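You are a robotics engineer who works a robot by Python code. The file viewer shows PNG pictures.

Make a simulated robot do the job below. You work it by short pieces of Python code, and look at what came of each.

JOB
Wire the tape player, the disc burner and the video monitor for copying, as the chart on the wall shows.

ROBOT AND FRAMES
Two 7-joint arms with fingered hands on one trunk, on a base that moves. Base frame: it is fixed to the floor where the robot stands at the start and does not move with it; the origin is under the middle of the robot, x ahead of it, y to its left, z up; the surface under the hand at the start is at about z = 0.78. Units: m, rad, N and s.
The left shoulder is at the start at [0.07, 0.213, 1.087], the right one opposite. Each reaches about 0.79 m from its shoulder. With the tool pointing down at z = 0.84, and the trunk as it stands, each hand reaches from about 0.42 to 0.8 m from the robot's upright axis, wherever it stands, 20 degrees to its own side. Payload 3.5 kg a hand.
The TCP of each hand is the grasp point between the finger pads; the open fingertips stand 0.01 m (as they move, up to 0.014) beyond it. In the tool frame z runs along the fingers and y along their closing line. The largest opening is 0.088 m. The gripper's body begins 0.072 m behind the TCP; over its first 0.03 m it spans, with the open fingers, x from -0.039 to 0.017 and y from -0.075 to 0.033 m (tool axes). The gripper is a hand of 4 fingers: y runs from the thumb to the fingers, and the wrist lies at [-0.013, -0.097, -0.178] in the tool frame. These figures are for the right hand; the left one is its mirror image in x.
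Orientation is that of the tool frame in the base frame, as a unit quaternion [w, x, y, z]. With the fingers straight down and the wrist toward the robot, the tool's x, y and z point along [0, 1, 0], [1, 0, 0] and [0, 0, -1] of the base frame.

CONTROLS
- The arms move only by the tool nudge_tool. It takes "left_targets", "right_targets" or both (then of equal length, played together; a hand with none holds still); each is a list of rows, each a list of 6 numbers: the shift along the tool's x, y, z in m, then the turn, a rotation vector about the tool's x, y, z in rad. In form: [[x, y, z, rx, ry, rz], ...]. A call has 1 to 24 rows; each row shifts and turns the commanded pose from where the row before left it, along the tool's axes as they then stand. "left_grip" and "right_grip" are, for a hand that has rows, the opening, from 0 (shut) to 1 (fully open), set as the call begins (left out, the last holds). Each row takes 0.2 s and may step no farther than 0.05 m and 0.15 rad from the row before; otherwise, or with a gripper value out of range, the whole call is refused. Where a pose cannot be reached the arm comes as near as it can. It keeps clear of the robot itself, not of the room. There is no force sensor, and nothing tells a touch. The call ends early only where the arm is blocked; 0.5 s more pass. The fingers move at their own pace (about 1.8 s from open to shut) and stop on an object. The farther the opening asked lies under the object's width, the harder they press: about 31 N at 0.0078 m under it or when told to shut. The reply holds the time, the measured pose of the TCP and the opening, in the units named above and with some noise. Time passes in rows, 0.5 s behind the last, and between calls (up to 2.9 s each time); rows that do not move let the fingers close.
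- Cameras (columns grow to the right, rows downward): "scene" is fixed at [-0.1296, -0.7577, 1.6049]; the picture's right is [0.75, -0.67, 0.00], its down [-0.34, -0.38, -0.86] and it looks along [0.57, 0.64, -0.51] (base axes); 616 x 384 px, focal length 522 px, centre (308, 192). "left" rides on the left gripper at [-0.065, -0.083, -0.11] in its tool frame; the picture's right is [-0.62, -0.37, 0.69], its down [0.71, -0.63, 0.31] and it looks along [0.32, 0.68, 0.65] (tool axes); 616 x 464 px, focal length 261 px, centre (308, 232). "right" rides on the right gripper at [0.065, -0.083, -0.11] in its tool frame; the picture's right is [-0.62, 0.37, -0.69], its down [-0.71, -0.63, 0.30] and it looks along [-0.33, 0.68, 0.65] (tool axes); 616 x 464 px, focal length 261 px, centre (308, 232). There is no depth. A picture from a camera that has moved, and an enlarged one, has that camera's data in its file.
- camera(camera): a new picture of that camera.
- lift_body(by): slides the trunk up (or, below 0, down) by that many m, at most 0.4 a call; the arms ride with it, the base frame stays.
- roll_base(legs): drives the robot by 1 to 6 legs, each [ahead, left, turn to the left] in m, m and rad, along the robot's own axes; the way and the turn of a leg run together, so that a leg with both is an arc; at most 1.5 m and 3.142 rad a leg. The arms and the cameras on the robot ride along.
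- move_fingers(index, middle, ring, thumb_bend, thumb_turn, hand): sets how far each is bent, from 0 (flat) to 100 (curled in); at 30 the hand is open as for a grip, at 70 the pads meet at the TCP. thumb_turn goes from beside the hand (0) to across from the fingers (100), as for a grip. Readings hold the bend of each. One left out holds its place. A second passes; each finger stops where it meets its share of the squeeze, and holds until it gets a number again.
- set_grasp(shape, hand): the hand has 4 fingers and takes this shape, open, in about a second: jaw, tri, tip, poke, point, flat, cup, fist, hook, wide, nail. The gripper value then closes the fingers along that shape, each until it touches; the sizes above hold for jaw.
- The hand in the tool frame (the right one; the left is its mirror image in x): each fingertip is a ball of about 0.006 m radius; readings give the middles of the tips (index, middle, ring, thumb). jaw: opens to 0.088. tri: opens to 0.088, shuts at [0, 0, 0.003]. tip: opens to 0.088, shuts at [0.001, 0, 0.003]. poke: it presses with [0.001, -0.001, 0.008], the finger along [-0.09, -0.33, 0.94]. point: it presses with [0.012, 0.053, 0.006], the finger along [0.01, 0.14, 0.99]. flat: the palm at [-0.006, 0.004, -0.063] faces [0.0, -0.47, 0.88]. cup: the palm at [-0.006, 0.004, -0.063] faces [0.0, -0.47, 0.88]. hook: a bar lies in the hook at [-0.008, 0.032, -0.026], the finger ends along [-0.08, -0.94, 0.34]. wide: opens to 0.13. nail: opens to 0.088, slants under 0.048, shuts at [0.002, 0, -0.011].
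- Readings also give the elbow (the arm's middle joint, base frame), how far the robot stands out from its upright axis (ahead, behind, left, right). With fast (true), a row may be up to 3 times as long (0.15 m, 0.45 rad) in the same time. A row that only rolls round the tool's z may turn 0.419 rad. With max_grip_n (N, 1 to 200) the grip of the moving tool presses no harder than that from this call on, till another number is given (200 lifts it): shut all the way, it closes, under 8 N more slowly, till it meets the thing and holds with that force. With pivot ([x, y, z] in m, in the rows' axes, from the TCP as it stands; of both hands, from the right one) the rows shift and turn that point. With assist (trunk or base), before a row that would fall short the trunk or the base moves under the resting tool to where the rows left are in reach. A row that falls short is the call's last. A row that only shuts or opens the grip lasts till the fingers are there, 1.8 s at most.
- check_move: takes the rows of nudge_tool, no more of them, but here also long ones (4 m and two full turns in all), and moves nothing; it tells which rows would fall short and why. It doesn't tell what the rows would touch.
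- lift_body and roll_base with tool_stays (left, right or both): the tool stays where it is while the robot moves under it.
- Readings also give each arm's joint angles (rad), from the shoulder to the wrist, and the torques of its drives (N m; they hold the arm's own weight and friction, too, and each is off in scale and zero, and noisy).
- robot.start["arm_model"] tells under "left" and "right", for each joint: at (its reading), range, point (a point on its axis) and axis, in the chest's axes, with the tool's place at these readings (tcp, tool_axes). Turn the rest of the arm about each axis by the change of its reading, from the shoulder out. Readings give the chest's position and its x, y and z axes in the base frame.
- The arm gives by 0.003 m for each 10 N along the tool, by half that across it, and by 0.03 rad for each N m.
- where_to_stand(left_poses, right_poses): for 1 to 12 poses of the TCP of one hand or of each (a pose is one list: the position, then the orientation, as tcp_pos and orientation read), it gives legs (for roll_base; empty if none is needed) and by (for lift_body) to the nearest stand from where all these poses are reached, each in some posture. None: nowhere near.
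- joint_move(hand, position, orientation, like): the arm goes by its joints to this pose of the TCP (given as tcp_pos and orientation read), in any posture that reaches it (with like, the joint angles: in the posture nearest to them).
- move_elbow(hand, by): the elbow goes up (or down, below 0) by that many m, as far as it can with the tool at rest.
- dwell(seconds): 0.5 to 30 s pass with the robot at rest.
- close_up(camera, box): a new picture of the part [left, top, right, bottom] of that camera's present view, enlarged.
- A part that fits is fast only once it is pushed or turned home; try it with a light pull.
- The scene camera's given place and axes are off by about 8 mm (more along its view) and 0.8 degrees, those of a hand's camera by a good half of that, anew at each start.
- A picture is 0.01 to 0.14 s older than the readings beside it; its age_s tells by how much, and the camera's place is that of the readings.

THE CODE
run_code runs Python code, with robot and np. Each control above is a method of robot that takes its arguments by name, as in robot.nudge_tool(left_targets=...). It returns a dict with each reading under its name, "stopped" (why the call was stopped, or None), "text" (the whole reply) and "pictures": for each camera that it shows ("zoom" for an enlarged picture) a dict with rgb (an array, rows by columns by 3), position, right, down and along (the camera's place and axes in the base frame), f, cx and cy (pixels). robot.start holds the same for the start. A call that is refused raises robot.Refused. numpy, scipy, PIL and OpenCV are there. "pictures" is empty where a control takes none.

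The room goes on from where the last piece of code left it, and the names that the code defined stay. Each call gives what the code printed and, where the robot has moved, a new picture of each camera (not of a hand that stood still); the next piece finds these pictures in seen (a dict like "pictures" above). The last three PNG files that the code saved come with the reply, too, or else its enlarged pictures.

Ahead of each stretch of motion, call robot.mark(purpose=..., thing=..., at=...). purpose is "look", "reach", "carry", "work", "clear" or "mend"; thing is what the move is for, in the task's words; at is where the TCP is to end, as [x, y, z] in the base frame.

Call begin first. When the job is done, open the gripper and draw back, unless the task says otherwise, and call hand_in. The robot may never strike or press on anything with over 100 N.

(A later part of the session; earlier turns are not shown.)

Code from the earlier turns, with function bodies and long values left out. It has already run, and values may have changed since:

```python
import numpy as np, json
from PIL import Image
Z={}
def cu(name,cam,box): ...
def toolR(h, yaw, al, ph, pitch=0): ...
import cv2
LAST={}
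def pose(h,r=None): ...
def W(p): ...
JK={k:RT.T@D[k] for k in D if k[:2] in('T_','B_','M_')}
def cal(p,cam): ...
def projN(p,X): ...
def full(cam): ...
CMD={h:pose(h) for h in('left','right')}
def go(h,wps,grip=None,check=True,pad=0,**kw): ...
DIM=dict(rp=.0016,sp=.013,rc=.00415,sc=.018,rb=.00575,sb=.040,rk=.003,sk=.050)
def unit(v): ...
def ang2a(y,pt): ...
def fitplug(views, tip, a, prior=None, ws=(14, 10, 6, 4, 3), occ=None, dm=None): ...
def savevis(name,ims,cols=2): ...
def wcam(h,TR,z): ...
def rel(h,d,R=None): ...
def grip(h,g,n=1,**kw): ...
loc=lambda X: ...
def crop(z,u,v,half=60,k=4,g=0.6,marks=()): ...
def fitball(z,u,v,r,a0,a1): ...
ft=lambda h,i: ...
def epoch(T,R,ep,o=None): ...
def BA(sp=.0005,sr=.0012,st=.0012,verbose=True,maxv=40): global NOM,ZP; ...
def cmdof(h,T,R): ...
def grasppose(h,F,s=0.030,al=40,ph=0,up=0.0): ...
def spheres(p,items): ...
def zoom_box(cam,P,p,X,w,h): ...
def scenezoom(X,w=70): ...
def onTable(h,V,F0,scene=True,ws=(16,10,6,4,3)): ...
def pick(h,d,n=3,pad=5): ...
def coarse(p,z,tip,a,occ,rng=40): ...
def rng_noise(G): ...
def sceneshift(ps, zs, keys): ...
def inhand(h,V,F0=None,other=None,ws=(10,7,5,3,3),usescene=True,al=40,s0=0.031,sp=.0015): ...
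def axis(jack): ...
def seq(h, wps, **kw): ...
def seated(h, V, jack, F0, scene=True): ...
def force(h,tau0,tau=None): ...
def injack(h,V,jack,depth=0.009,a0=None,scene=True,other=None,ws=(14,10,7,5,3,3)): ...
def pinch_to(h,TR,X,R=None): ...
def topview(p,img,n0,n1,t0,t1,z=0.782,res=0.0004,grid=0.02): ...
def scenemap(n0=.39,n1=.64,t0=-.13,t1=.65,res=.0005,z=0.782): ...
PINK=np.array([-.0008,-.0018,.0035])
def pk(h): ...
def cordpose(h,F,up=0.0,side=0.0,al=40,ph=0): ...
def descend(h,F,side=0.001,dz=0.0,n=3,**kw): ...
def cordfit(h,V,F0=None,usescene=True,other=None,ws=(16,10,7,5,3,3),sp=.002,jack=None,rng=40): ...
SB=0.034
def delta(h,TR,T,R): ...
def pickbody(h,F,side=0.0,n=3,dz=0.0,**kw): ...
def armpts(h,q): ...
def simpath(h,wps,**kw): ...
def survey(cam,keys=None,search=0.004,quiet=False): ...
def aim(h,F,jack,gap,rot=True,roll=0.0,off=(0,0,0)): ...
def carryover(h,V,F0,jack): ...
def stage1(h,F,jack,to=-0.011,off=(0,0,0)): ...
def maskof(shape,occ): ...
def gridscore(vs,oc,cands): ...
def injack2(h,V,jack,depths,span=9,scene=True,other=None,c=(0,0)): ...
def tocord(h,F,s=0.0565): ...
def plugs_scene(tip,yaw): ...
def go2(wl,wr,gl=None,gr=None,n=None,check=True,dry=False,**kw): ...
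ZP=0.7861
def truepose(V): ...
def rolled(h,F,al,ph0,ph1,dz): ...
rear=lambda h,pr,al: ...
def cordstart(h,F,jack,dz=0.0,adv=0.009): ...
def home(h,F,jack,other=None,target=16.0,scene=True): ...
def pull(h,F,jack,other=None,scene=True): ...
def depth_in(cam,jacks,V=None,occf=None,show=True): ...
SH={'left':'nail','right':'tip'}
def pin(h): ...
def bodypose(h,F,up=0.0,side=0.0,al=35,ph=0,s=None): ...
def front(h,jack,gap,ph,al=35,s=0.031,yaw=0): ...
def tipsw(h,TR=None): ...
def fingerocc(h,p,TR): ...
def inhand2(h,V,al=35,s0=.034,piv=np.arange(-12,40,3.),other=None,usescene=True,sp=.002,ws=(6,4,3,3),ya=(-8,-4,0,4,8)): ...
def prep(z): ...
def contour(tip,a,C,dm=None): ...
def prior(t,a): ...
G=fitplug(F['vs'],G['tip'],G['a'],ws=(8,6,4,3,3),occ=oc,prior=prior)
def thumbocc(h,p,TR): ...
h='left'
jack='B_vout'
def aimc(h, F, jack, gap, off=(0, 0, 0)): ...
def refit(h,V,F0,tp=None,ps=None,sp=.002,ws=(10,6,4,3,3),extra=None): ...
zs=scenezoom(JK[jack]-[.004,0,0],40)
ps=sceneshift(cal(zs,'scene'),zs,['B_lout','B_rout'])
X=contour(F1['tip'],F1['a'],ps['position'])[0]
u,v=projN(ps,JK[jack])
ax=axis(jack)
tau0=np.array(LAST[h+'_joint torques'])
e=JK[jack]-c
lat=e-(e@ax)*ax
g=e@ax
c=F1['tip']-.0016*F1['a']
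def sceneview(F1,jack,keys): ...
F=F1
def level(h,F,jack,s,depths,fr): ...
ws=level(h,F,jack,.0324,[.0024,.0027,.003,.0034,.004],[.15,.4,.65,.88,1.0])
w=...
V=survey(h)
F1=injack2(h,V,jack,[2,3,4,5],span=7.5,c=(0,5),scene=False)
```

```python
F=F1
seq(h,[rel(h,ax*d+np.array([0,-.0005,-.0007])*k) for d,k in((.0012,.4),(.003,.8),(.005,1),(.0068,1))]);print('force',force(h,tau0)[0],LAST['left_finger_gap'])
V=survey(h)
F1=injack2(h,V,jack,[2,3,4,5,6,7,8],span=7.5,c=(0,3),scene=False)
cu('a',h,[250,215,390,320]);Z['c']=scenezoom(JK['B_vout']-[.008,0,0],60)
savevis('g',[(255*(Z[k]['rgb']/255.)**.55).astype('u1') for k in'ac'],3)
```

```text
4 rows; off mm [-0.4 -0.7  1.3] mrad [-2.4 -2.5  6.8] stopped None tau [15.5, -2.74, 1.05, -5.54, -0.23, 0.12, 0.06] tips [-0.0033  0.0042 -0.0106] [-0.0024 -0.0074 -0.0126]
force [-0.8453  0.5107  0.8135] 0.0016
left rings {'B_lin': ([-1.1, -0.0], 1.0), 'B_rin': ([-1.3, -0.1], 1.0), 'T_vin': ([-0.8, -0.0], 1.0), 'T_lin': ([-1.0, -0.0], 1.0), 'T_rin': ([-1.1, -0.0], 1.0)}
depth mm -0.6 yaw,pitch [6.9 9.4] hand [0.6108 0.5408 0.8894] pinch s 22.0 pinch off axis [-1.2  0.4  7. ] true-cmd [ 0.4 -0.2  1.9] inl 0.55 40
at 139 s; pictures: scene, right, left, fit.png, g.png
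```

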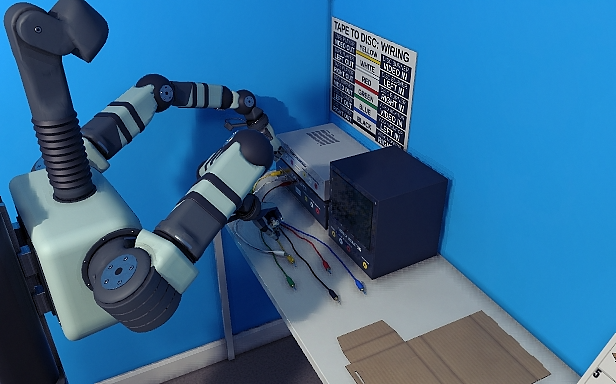

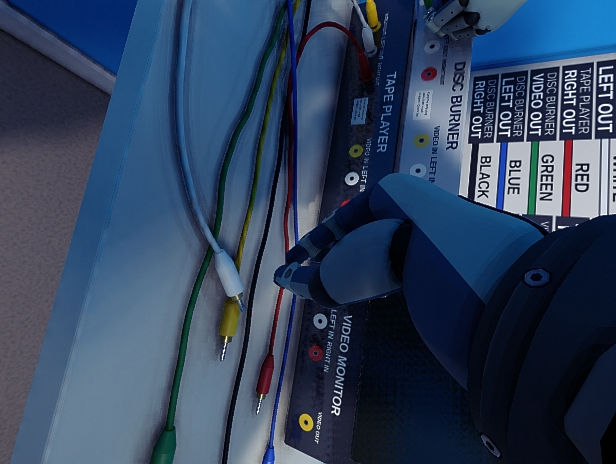

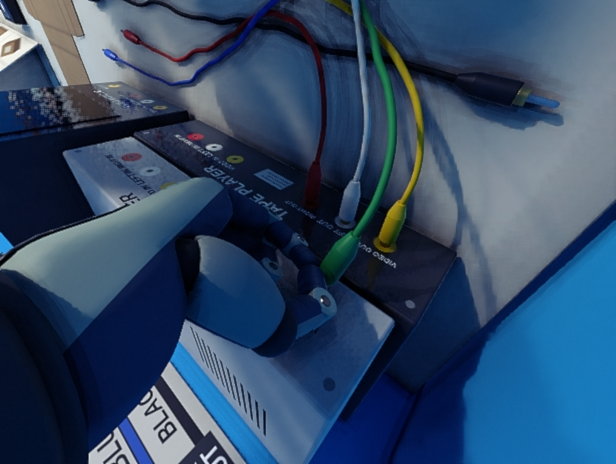

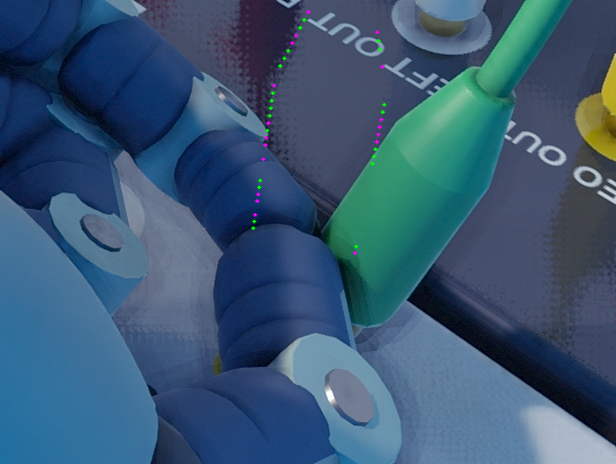

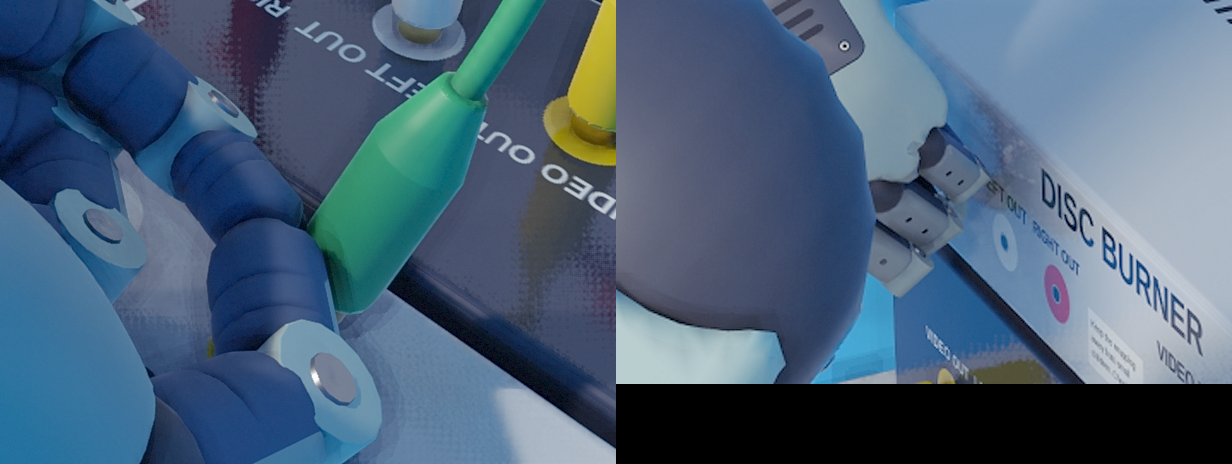

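```python
print(PINK)
F1=injack2(h,V,jack,[1.5,2.5,3.5,5],span=12,c=(-6,14),scene=False)
VR=survey('right',quiet=True)
cu('b','right',[380,0,490,83]);cu('c','right',[170,220,330,340])
savevis('g',[(255*(Z[k]['rgb']/255.)**.55).astype('u1') for k in'bc'],3)
```

```text
[-0.0008 -0.0018  0.0035]
depth mm 0.6 yaw,pitch [-12.2  12.5] hand [0.6108 0.5408 0.8894] pinch s 21.6 pinch off axis [-3.3 -7.1  7.9] true-cmd [ 0.4 -0.2  1.9] inl 0.95 59
at 139 s; pictures: fit.png, g.png
```

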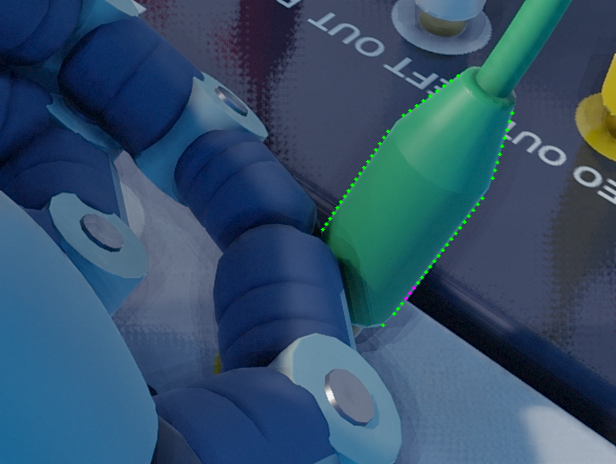

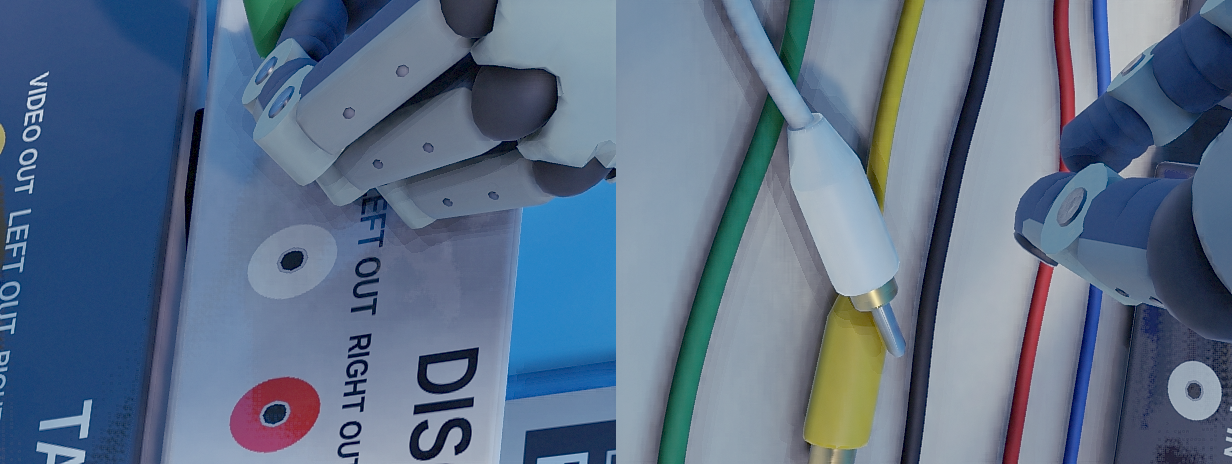

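```python
TO=truepose(VR);Pr=full('right');z=cu('b','right',[385,0,488,78]);po=wcam('right',TO,z)
TR=truepose(V);P=full(h);zl=zoom_box(h,P,wcam(h,TR,P),JK[jack]-0.026*ax,116,87);pl=wcam(h,TR,zl)
ims=[]
J=JK[jack]
for d in(0.0005,0.002,0.003):
    def prior(t,a):e=J-t;return np.r_[(e-(e@a)*a)/.0004,((t-J)@ax-d)/.00005]
    G=fitplug([(pl,zl)],F1['tip'],F1['a'],ws=(8,5,3,3),occ=[thumbocc(h,pl,TR)],prior=prior)
    print(d,G['tip']-J,np.round(np.degrees([np.arctan2(G['a'][1],G['a'][0]),np.arcsin(G['a'][2])]),1),G['inl'])
    X=contour(G['tip'],G['a'],po['position'])[0];u,v=projN(po,G['tip']-.04*G['a'])
    ims.append(np.vstack([G['vis'][0],np.pad(crop(z,u,max(v,58),58,4,marks=[(*q,.1) for q in projN(po,X)]),((0,0),(0,152),(0,0)))]))
Image.fromarray(np.hstack(ims)).save('fit.png')
```

```text
0.0005 [0.0005 0.0003 0.0001] [-12.2  12.2] 0.9322033898305084
0.002 [ 0.002  -0.0002  0.0003] [-11.8  15.8] 0.8135593220338984
0.003 [ 0.003  -0.0003  0.0003] [-11.1  18.4] 0.4576271186440678
at 139 s; pictures: fit.png
```

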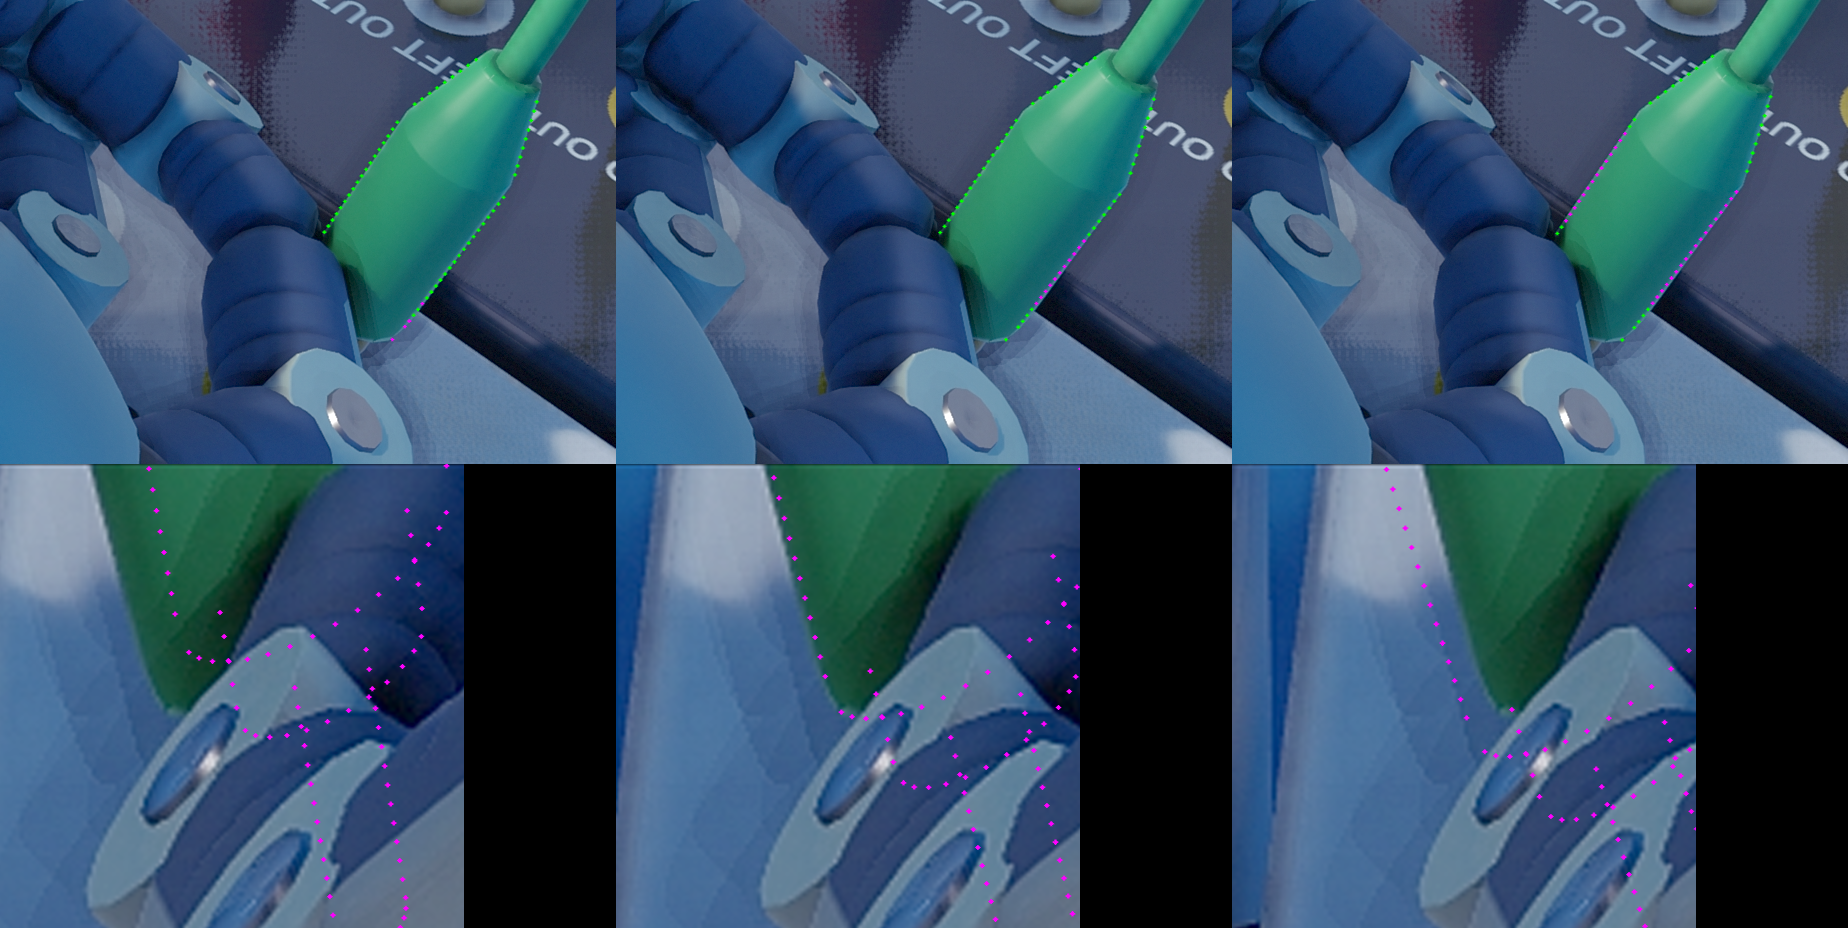

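```python
def pk(h):
    if SH[h]=='nail':return np.array([-.0026*(1 if h=='left' else -1),-.0014,-.0113])
    return PINK*[1 if h=='left' else -1,1,1]
Fa=dict(tip=J+.002*ax,a=ang2a(np.radians(-3),np.radians(13)),TR=TR)
w=tocord(h,Fa);d=w[0]-CMD[h][0];print(d)
robot.mark(purpose='reach',thing="green cable just behind its left plug",at=[float(x) for x in W(w[0])])
seq(h,[rel(h,d*np.array([k,m,m])) for k,m in((0,0),(0,0),(.12,0),(.45,.2),(.8,.7),(1,1))],left_grip=0.26)
V=survey(h);VR=survey('right',quiet=True)
F1=injack2(h,V,jack,[1.5,2.5,3.5],span=10.5,c=(-3,12),scene=True,other=VR)
```

```text
[-0.03    0.0054 -0.0161]
6 rows; off mm [-2.3  0.2  0.4] mrad [-2.4 -2.5  6.8] stopped None tau [15.24, -3.31, 0.64, -4.58, -0.36, 0.19, 0.0] tips [-0.0018  0.0183 -0.0101] [-0.0023 -0.0172 -0.0107]
left rings {'B_rin': ([-1.3, 0.8], 1.0), 'T_lin': ([-1.3, 0.6], 0.85), 'T_rin': ([-1.4, 0.7], 1.0)}
scene shift px [ 0.4 -0.2] 3
depth mm 1.1 yaw,pitch [-8.8 25.8] hand [0.5794 0.5467 0.8721] pinch s 55.9 pinch off axis [-4.8 -5.7  8.1] true-cmd [-1.1  0.3  0.7] inl 0.8 5
at 142 s; pictures: scene, right, left, fit.png
```

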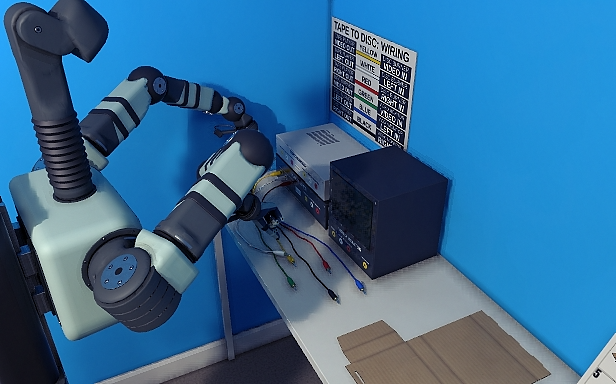

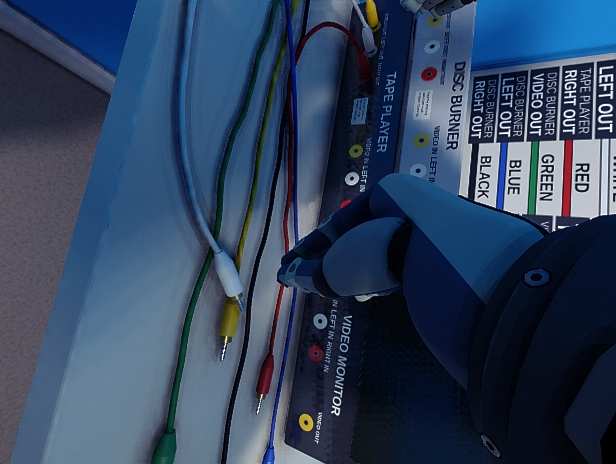

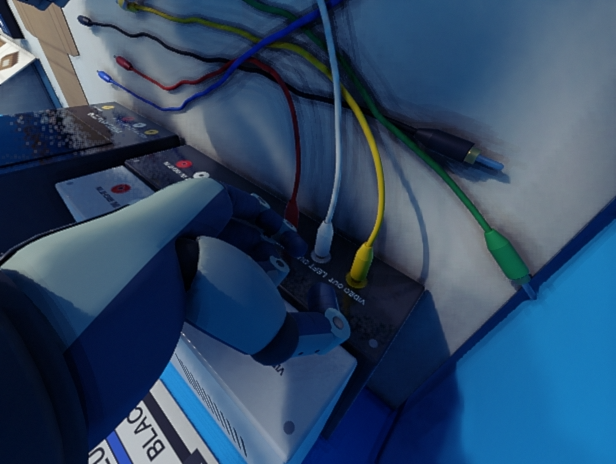

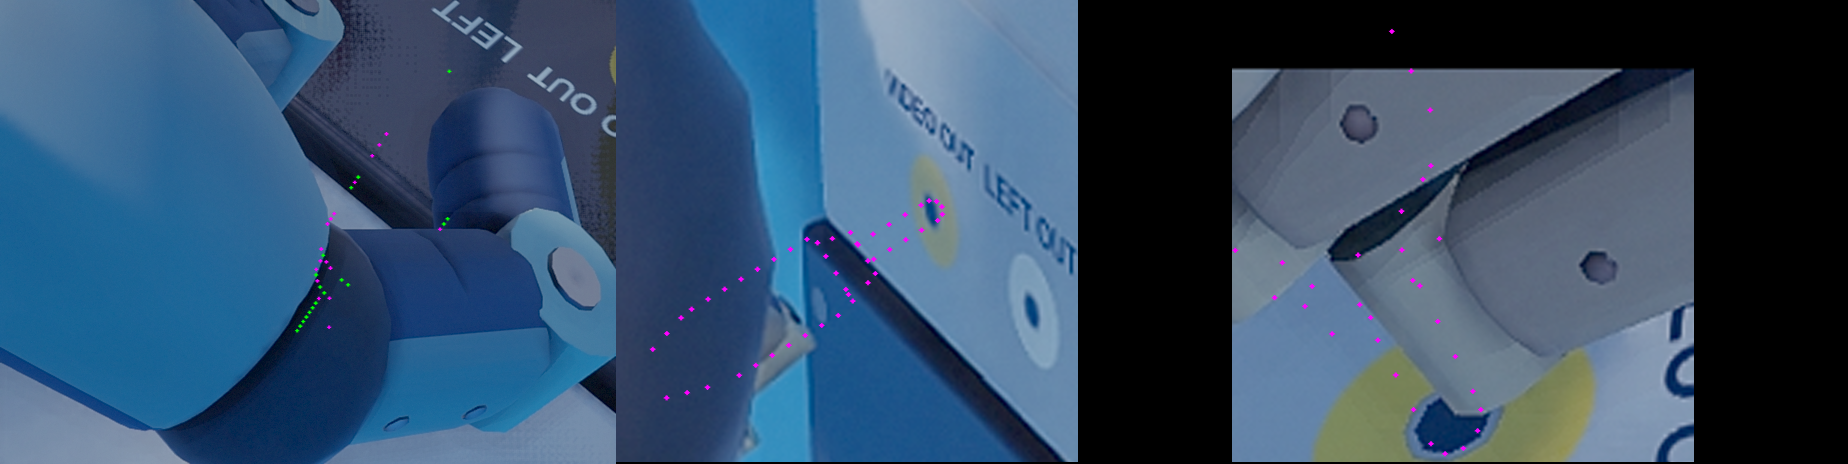

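```python
h='left'
TL=truepose(V);P=full('left');p=wcam('left',TL,P)
A=topview(p,P['rgb'],.42,.64,.25,.67,z=.785,res=.0005);Image.fromarray(A).save('map.png')
def ontab(p,uv,z=ZP):
    d=p['along']+(uv[0]+.5-p['cx'])/p['f']*p['right']+(uv[1]+.5-p['cy'])/p['f']*p['down'];return p['position']+d*(z-p['position'][2])/d[2]
t0,t1=ontab(p,(534,299)),ontab(p,(488,231));print(t0,t1,np.linalg.norm(t0-t1))
FG=onTable(h,V,dict(tip=t0,a=unit(t0-t1)),scene=False)
print({k:np.round(v['range'],2).tolist() for k,v in enumerate(robot.start['arm_model']['left']['joints'])} if 'joints' in robot.start['arm_model']['left'] else str(robot.start['arm_model']['left'])[:900])
def pp(h,X,yaw,al,ph,pitch=0):
    R=toolR(h,yaw,al,ph,pitch);return cmdof(h,np.array(X)-R@pin(h),R)
for al,ph in((35,38),(25,38),(15,38),(20,30),(20,45)):
    w=pp(h,[.587,.541,.894],0,al,ph);print(al,ph);res=simpath(h,[w],step=.03)
```

```text
[0.5867 0.6488 0.7861] [0.5583 0.6073 0.7861] 0.05032628659168736
plug [0.5872 0.6494 0.7849] yaw 55.9 inl 0.72 pinch->plug mm [-11.   75.8 -85.7] true-cmd [-1.1  0.3  0.7]
{'at': [2.96287, -0.06807, -1.06273, 1.91777, -0.89902, -0.55659, -0.27733], 'range': [[-1.15192, 2.96706], [-0.40143, 2.56563], [-2.56563, 2.56563], [0.03491, 2.51327], [-1.46608, 1.46608], [-2.00713, 2.00713], [-3.00197, 3.00197]], 'point': [[0.0678, 0.1446, 0.0004], [0.0678, 0.2121, 0.0004], [0.0833, 0.206, 0.0874], [0.1337, 0.2171, 0.2895], [0.2321, 0.4106, 0.2364], [0.2984, 0.4211, 0.2097], [0.3317, 0.4211, 0.1659]], 'axis': [[0.0, -1.0, -0.0007], [-0.9844, -0.0001, 0.1758], [-0.1754, 0.0686, -0.9821], [-0.8542, 0.4853, 0.1865], [0.3314, 0.2318, 0.9146], [0.2182, -0.9619, 0.1648], [-0.6043, -0.0006, 0.7968]], 'slides': [False, False, False, False, False, False, False], 'tcp': [0.3959, 0.4086, 0.0322], 'tool_axes':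 [[0.0, 1.0, 0.0007], [1.0, 0.0, 0.0031], [0.0031, 0.0007, -1.0]]}
35 38
max t {'elb': np.float64(0.444), 'j5': np.float64(0.539), 'wr': np.float64(0.545), 'j7': np.float64(0.536), 'cam': np.float64(0.587), 'tcp': np.float64(0.546)} min cam z 0.969 err 0.0 q end [ 2.11  0.32 -0.13  1.1  -0.3  -0.57 -2.26]
every row is in reach
25 38
max t {'elb': np.float64(0.447), 'j5': np.float64(0.542), 'wr': np.float64(0.549), 'j7': np.float64(0.539), 'cam': np.float64(0.587), 'tcp': np.float64(0.547)} min cam z 0.969 err 0.0 q end [ 2.04  0.27 -0.11  0.94 -0.21 -0.78 -2.13]
every row is in reach
15 38
max t {'elb': np.float64(0.452), 'j5': np.float64(0.548), 'wr': np.float64(0.553), 'j7': np.float64(0.543), 'cam': np.float64(0.59), 'tcp': np.float64(0.548)} min cam z 0.966 err 0.0 q end [ 1.92  0.24 -0.07  0.68 -0.13 -1.03 -2.03]
every row is in reach
20 30
max t {'elb': np.float64(0.455), 'j5': np.float64(0.552), 'wr': np.float64(0.557), 'j7': np.float64(0.545), 'cam': np.float64(0.591), 'tcp': np.float64(0.546)} min cam z 0.966 err 0.0 q end [ 1.92  0.35  0.03  0.68 -0.23 -1.03 -2.06]
every row is in reach
20 45
max t {'elb': np.float64(0.449), 'j5': np.float64(0.545), 'wr': np.float64(0.551), 'j7': np.float64(0.541), 'cam': np.float64(0.589), 'tcp': np.float64(0.548)} min cam z 0.965 err 0.0 q end [ 2.02  0.17 -0.16  0.92 -0.11 -0.79 -2.09]
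every row is in reach
at 142 s; pictures: scene, map.png, fit.png
```

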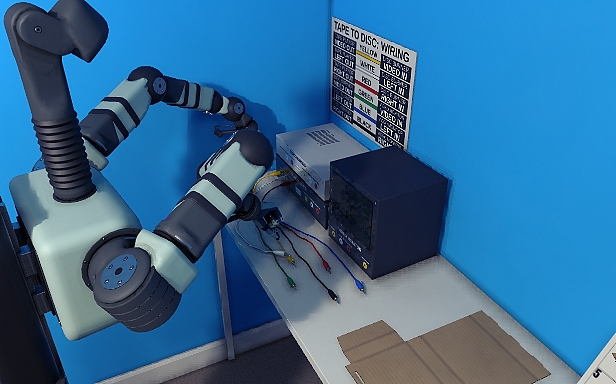

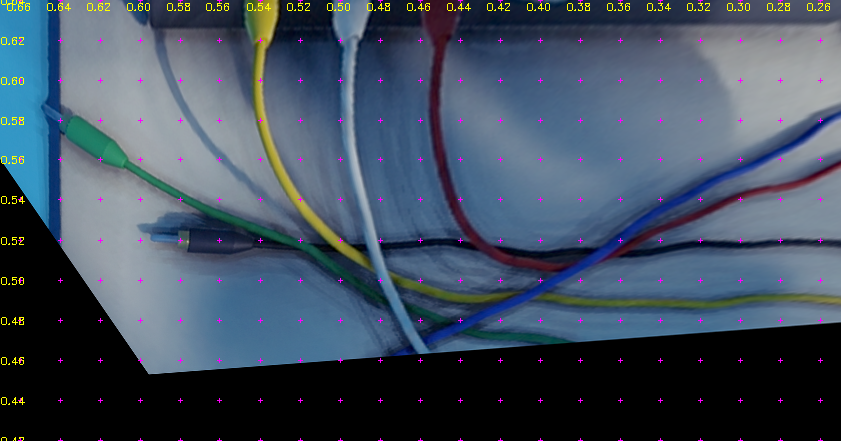

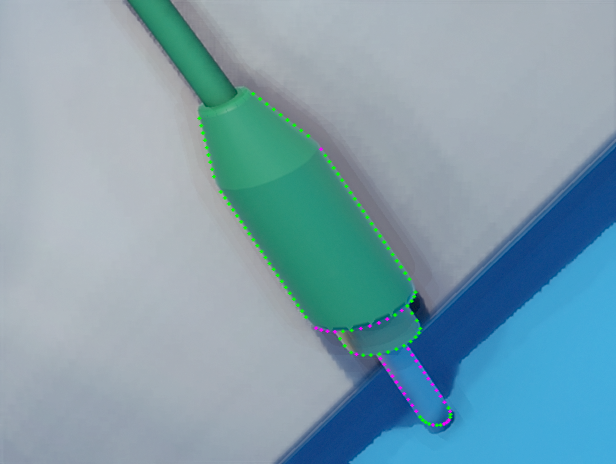

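```python
h='left'
def pp(h,X,yaw,al,ph,pitch=0):
    R=toolR(h,yaw,al,ph,pitch);return cmdof(h,np.array(X)-R@pin(h),R)
T,R=bodypose(h,FG,up=.014,al=40,ph=0,s=.037)
wps=[pp(h,[.560,.575,.862],22,37,16),pp(h,[.561,.607,.825],48,40,4),cmdof(h,T,R)]
res=simpath(h,wps,step=.025);print({k:np.round(v,3) for k,v in res[-1][0].items()})
assert max(r[0]['wr'][1] for r in res)<.592 and max(r[0]['j5'][1] for r in res)<.585
robot.mark(purpose='mend',thing="green cable's left plug, which fell out of the jack",at=[float(x) for x in W(T)])
go(h,wps,grip=0.21,step=.025)
print(pose(h)[0],tipsw(h),LAST['left_finger_gap'])
V=survey(h);FG=onTable(h,V,FG,scene=False)
```

```text
max t {'elb': np.float64(0.514), 'j5': np.float64(0.588), 'wr': np.float64(0.595), 'j7': np.float64(0.599), 'cam': np.float64(0.598), 'tcp': np.float64(0.626)} min cam z 0.834 err 0.0 q end [ 1.86  0.71  0.22  1.14 -0.23  0.   -1.71]
every row is in reach
{'elb': array([0.221, 0.514, 1.124]), 'j5': array([0.376, 0.588, 0.98 ]), 'wr': array([0.432, 0.594, 0.936]), 'j7': array([0.476, 0.599, 0.902]), 'cam': array([0.435, 0.573, 0.834]), 'tcp': array([0.571, 0.626, 0.791])}
Traceback (most recent call last):
  File "code130", line 7, in <module>
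    assert max(r[0]['wr'][1] for r in res)<.592 and max(r[0]['j5'][1] for r in res)<.585
           ^^^^^^^^^^^^^^^^^^^^^^^^^^^^^^^^^^^^^^^^^^^^^^^^^^^^^^^^^^^^^^^^^^^^^^^^^^^^^
AssertionError
at 142 s; pictures: scene
```

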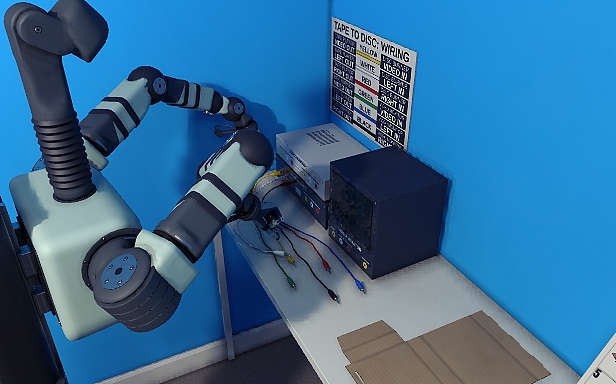

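```python
h='left'
def bodypose(h,F,up=0.0,side=0.0,al=35,ph=0,s=None,dy=0):
    a=F['a'];R=toolR(h,np.degrees(np.arctan2(a[1],a[0]))+dy,al,ph);c=F['tip']-(s or SB)*a;c[2]=0.7862+up
    return c-R@pin(h)+side*R[:,1],R
T,R=bodypose(h,FG,up=.014,al=41,ph=0,s=.037,dy=4)
wps=[pp(h,[.560,.570,.862],24,37,18),pp(h,[.561,.603,.827],52,40,6),cmdof(h,T,R)]
res=simpath(h,wps,step=.025);print({k:np.round(v,3) for k,v in res[-1][0].items()})
assert max(r[0]['wr'][1] for r in res)<.592 and max(r[0]['j5'][1] for r in res)<.583
robot.mark(purpose='mend',thing="green cable's left plug, which fell out of the jack",at=[float(x) for x in W(T)])
go(h,wps,grip=0.21,step=.025)
print(pose(h)[0],tipsw(h),LAST['left_finger_gap'])
V=survey(h);FG=onTable(h,V,FG,scene=False)
```

```text
max t {'elb': np.float64(0.509), 'j5': np.float64(0.576), 'wr': np.float64(0.582), 'j7': np.float64(0.591), 'cam': np.float64(0.594), 'tcp': np.float64(0.626)} min cam z 0.832 err 0.0 q end [ 1.88  0.69  0.19  1.18 -0.19  0.09 -1.65]
every row is in reach
{'elb': array([0.226, 0.509, 1.13 ]), 'j5': array([0.379, 0.576, 0.982]), 'wr': array([0.433, 0.582, 0.934]), 'j7': array([0.476, 0.591, 0.901]), 'cam': array([0.438, 0.563, 0.832]), 'tcp': array([0.57 , 0.626, 0.791])}
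11 rows; off mm [-0.5 -0.1  1.6] mrad [-1.5 -2.6  6.6] stopped None | []
[0.57   0.6262 0.7928] [[0.5798, 0.611, 0.7985], [0.5525, 0.6276, 0.7997]] 0.0182
left rings {'B_vout': ([-0.5, -0.6], 1.0), 'B_lout': ([-0.3, -0.6], 1.0)}
plug [0.5833 0.646  0.7869] yaw 53.7 inl 0.7 pinch->plug mm [-4.8 -6.5 -3.8] true-cmd [-1.3 -0.3  1.4]
at 147 s; pictures: scene, left, fit.png
```

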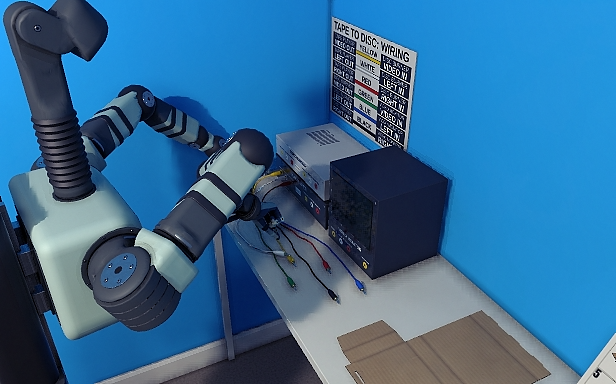

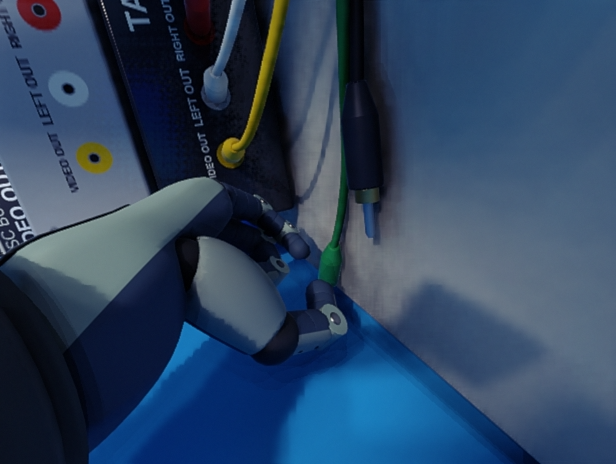

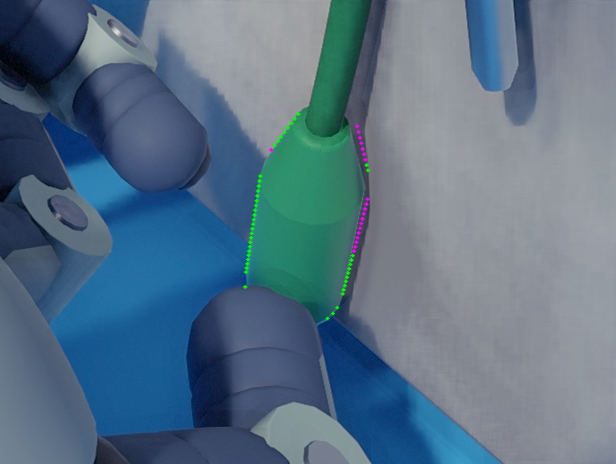

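```python
LW=.5
def prep(z):
    I=cv2.GaussianBlur(z['rgb'].astype('f4'),(0,0),1.0);R_,G_,B_=I[...,0],I[...,1],I[...,2]
    return np.stack([255*(I.mean(2)/255)**.7*LW,130*(G_-B_)/(G_+B_+10),110*(R_-G_)/(R_+G_+10)],-1).astype('f4')
h='left'
G=onTable(h,V,dict(tip=np.array([.586,.648,ZP]),a=ang2a(np.radians(55.8),0)),scene=False,ws=(8,5,3,3))
G['tip']=0.5*(G['tip']+[.5865,.6488,ZP]);G['a']=ang2a(np.radians(55.8),0)
T,R=bodypose(h,G,al=41,s=0.037,up=-.0035,dy=4);print(T-G['TR'][0])
tau0=np.array(LAST[h+'_joint torques'])
go(h,[delta(h,G['TR'],T,R)],n=3);print(pose(h)[0],tipsw(h),force(h,tau0)[0])
cu('a',h,[260,215,376,302])
seq(h,[rel(h,[0,0,-.001])]*5,left_grip=0.0,max_grip_n=5)
print(pose(h)[0],tipsw(h),force(h,tau0)[0],LAST['left_finger_gap'],LAST['left_bend'])
cu('b',h,[260,215,376,302])
savevis('g',[(255*(Z[k]['rgb']/255.)**.55).astype('u1') for k in'ab'])
```

```text
plug [0.5858 0.6486 0.7861] yaw 55.4 inl 0.94 pinch->plug mm [-1.6 -4.4 -4.6] true-cmd [-1.3 -0.3  1.4]
[ 0.0005 -0.0004 -0.0176]
3 rows; off mm [ 0.1 -0.3  6.8] mrad [ -1.  -10.9   8.6] stopped None | []
[0.571  0.6256 0.7804] [[0.5793, 0.6106, 0.7885], [0.553, 0.6254, 0.7891]] [-1.1911 -2.3544 -4.952 ]
5 rows; off mm [ 1.9 -1.   8. ] mrad [ -4.  -13.2   7.3] stopped None tau [9.18, -0.75, -0.05, -0.9, 0.54, -0.77, 0.06] tips [-0.0032  0.0095 -0.0118] [-0.0015 -0.0108 -0.0125]
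[0.5729 0.6249 0.7806] [[0.576, 0.6113, 0.7875], [0.5588, 0.6222, 0.7889]] [-4.89   -1.1813 -4.4164] 0.0114 [74.0, 97.0, 98.0, 50.0, 100.0]
at 151 s; pictures: scene, left, fit.png, g.png
```

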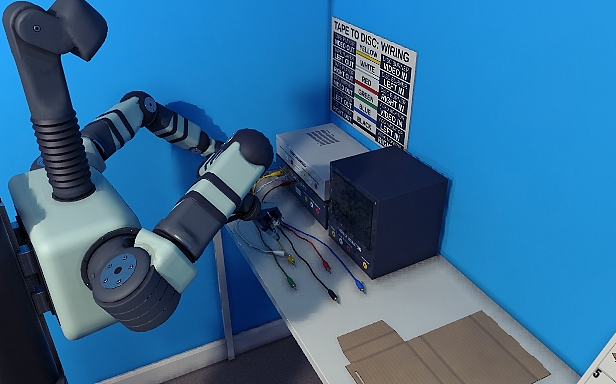

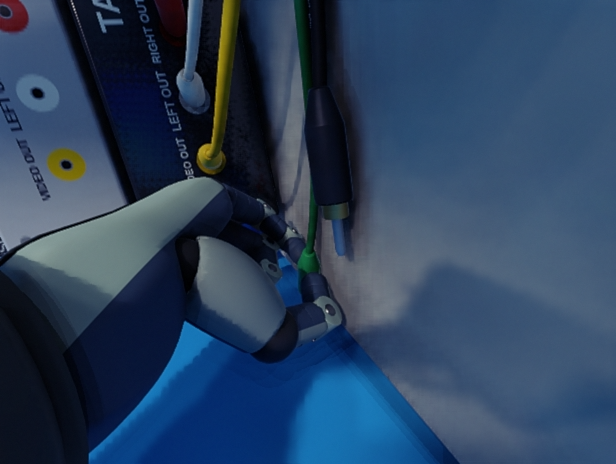

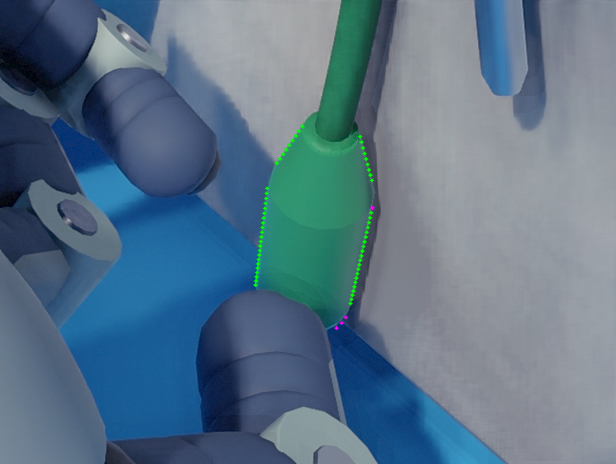

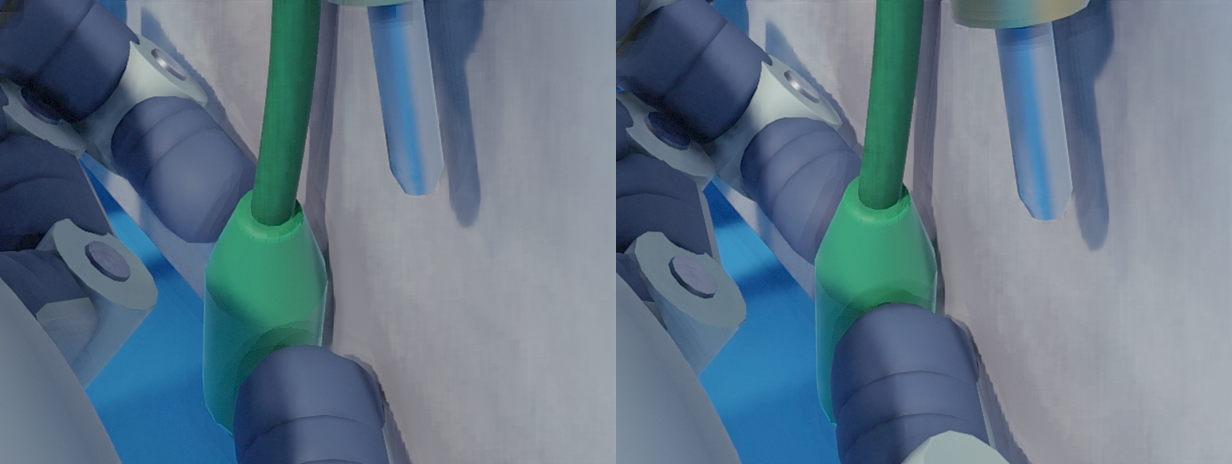

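```python
h='left';jack='B_vout';J=JK[jack];ax=axis(jack)
wps=[rel(h,[-.002,-.005,.022]),pp(h,[.556,.598,.85],54,41,8,10),pp(h,[.562,.577,.92],36,41,24,12),pp(h,[.570,.550,.912],12,35,36,0),pp(h,J-[.047,0,0],0,30,40,0)]
res=simpath(h,wps,step=.03,rstep=.14);print(len(res))
assert max(r[0]['wr'][1] for r in res)<.592 and max(r[0]['j5'][1] for r in res)<.585 and max(r[0]['cam'][1] for r in res)<.61
robot.mark(purpose='carry',thing="green cable's left plug to the disc burner's VIDEO OUT",at=[float(x) for x in W(wps[-1][0])])
go(h,wps,step=.03,rstep=.14,max_grip_n=4)
print(pose(h)[0],ft(h,0),ft(h,3),LAST['left_finger_gap'])
V=survey(h);tau0=np.array(LAST[h+'_joint torques'])
F=inhand2(h,V,al=41,s0=.036,usescene=False,piv=np.arange(-9,40,3.),ya=(-6,-3,0,3,6));print('jack-tip',np.round((J-F['tip'])*1000,1))
sceneview(F,jack,['B_lout','B_rout'])
```

```text
max t {'elb': np.float64(0.512), 'j5': np.float64(0.574), 'wr': np.float64(0.579), 'j7': np.float64(0.587), 'cam': np.float64(0.57), 'tcp': np.float64(0.622)} min cam z 0.83 err 0.0 q end [ 2.13  0.32 -0.03  1.13 -0.07 -0.62 -2.34]
every row is in reach
12
12 rows; off mm [ 0.  -1.2  1.7] mrad [-3.1 -7.9  1.4] stopped None | []
[0.585  0.5456 0.8871] [-0.0037  0.0092 -0.0099] [-0.0006 -0.0124 -0.0121] 0.0081
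left rings {'B_lin': ([0.0, -0.4], 1.0), 'B_rin': ([-0.1, -0.4], 1.0), 'T_lin': ([-0.0, -0.7], 1.0), 'T_rin': ([-0.0, -0.6], 1.0)}
tip [0.6139 0.5453 0.891 ] yaw,pitch [ 1.7 -3.5] in tool [ 0.0269 -0.0007  0.0106] [0.8306 0.019  0.5565] alpha 33.8 s 0.0362 off axis [ 0.1 -1.   1.5] inl 0.95 57
jack-tip [11.4 -4.4  2.8]
scene shift px [0.4 0.3] 2
at 164 s; pictures: scene, left, fit.png
```

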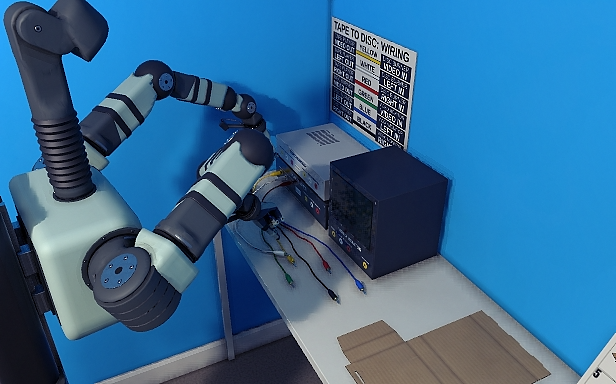

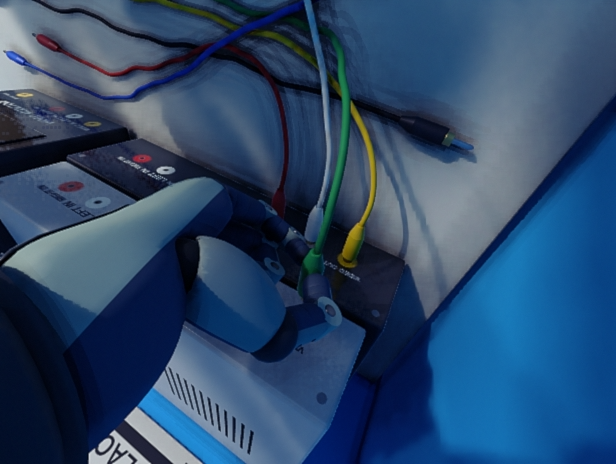

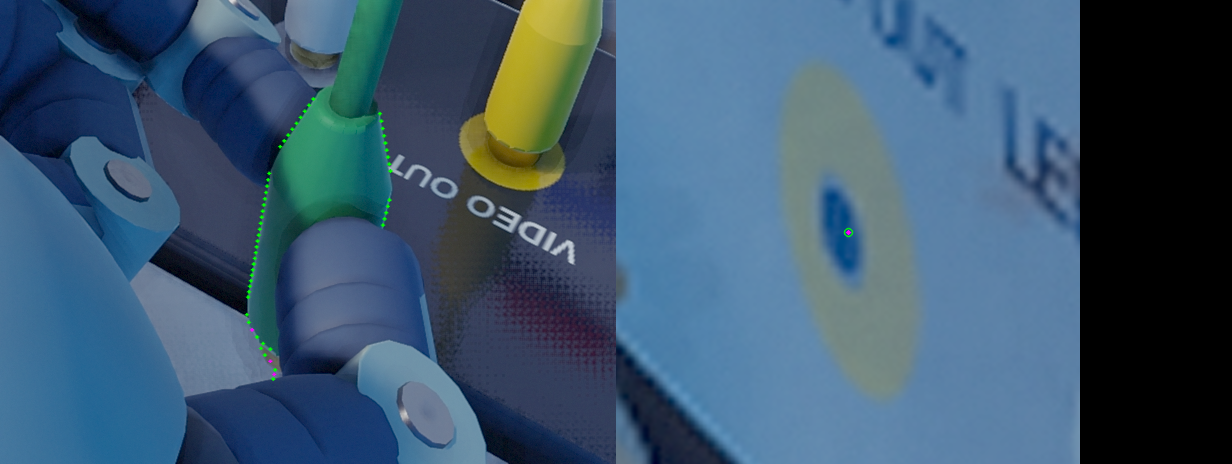

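```python
w=aim(h,F,jack,0.0025);print(w[0]-CMD[h][0])
robot.mark(purpose='work',thing="green cable's left plug into the disc burner's VIDEO OUT",at=[float(x) for x in W(w[0]+[.009,0,0])])
go(h,[w],n=3,check=False)
zs=scenezoom(J-[.004,0,0],40)
V=survey(h,keys=['B_rin','T_rin'])
F1=refit(h,V,F);print('jack-tip',np.round((J-F1['tip'])*1000,1))
ps=sceneshift(cal(zs,'scene'),zs,['B_lout','B_rout']);X=contour(F1['tip'],F1['a'],ps['position'])[0];u,v=projN(ps,J)
savevis('fit',[F1['vis'][0],crop(zs,u-20,v,77,4,marks=[(*q,.15) for q in projN(ps,X)[::3]]+[(*projN(ps,J),1)])])
print(LAST['clock'],LAST['left_finger_gap'])
```

```text
[ 0.0092 -0.0037  0.0011]
3 rows; off mm [0.2 0.2 1.3] mrad [-4.  -5.5  0.8] stopped None | []
left rings {'B_rin': ([-1.4, 0.0], 1.0), 'T_rin': ([-1.2, 0.1], 0.99)}
tip [0.6235 0.5399 0.8946] yaw,pitch [-0.7  1.6] s 0.0361 res [-0.  -0.6  0.3] inl 0.92
jack-tip [ 1.7  1.  -0.8]
scene shift px [0.3 0.3] 2
165.8 0.0081
at 168 s; pictures: scene, left, fit.png
```

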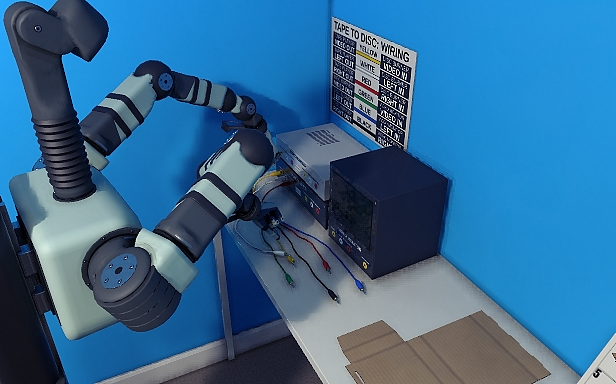

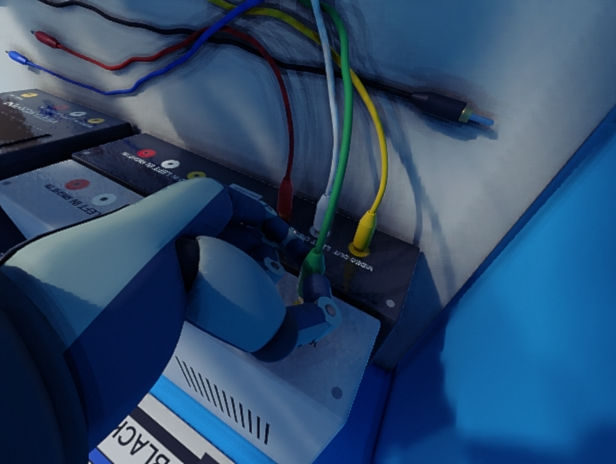

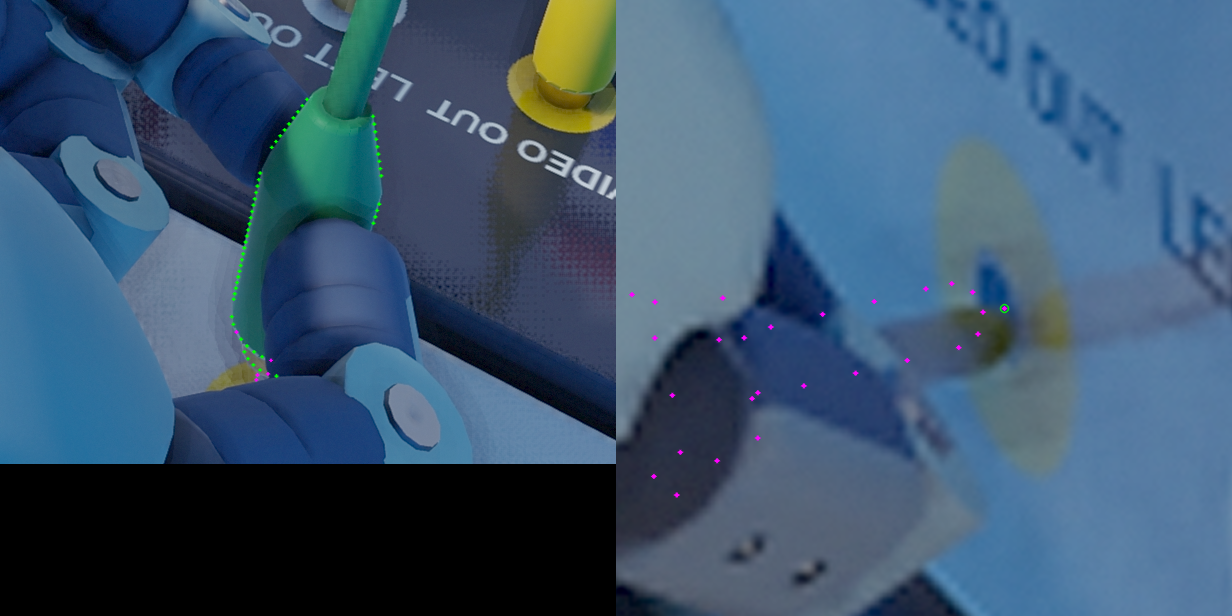

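```python
tp=projN(ps,J)+(np.array([980,338])-[997,306])/4
TR=F1['TR'];m=TR[0]+TR[1]@(0.5*(ft(h,0)+ft(h,3)))
for dr in(0,.00006,.00012,.00018):
    dm=dict(DIM);[dm.__setitem__(k,DIM[k]+dr) for k in('rb','rk','rc')]
    def prior(t,a):d=m-t;return np.r_[(d-(d@a)*a)/.002,(projN(ps,t-.0016*a)-tp)/1.0]
    G=fitplug(F1['vs'],F1['tip'],F1['a'],ws=(6,4,3),occ=F1['oc'],prior=prior,dm=dm)
    def prior0(t,a):d=m-t;return np.r_[(d-(d@a)*a)/.002]
    G0=fitplug(F1['vs'],F1['tip'],F1['a'],ws=(6,4,3),occ=F1['oc'],prior=prior0,dm=dm)
    for g in(G,G0):print(dr,np.round((J-g['tip'])*1000,1),np.round(np.degrees([np.arctan2(g['a'][1],g['a'][0]),np.arcsin(g['a'][2])]),1),round((g['tip']-m)@g['a'],4),np.round(prior(g['tip'],g['a']),1),round(g['inl'],2))
```

```text
0 [0.1 1.7 0.2] [-0.9  2.4] 0.0376 [-0.  -0.3  1.1 -0.3 -1.6] 0.9
0 [ 1.7  1.  -0.8] [-0.7  1.7] 0.0361 [-0.  -0.6  0.3 -9.1 -6.1] 0.92
6e-05 [0.  1.6 0.3] [-0.9  2.1] 0.0377 [-0.  -0.3  1.  -0.  -1.2] 0.9
6e-05 [ 0.8  1.2 -0.2] [-0.6  1.9] 0.037 [-0.  -0.4  0.7 -4.3 -4. ] 0.93
0.00012 [-0.1  1.5  0.5] [-0.8  1.8] 0.0378 [-0.  -0.3  1.   0.4 -0.9] 0.9
0.00012 [-0.2  1.4  0.4] [-0.5  2.2] 0.0379 [-0.  -0.3  1.1  0.6 -1.9] 0.92
0.00018 [-0.2  1.4  0.7] [-0.6  1.5] 0.038 [-0.  -0.3  1.   0.8 -0.5] 0.9
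0.00018 [-1.2  1.5  0.9] [-0.4  2.5] 0.0389 [-0.1 -0.2  1.5  5.5  0.1] 0.93
at 168 s; pictures: none, as the robot has not moved
```

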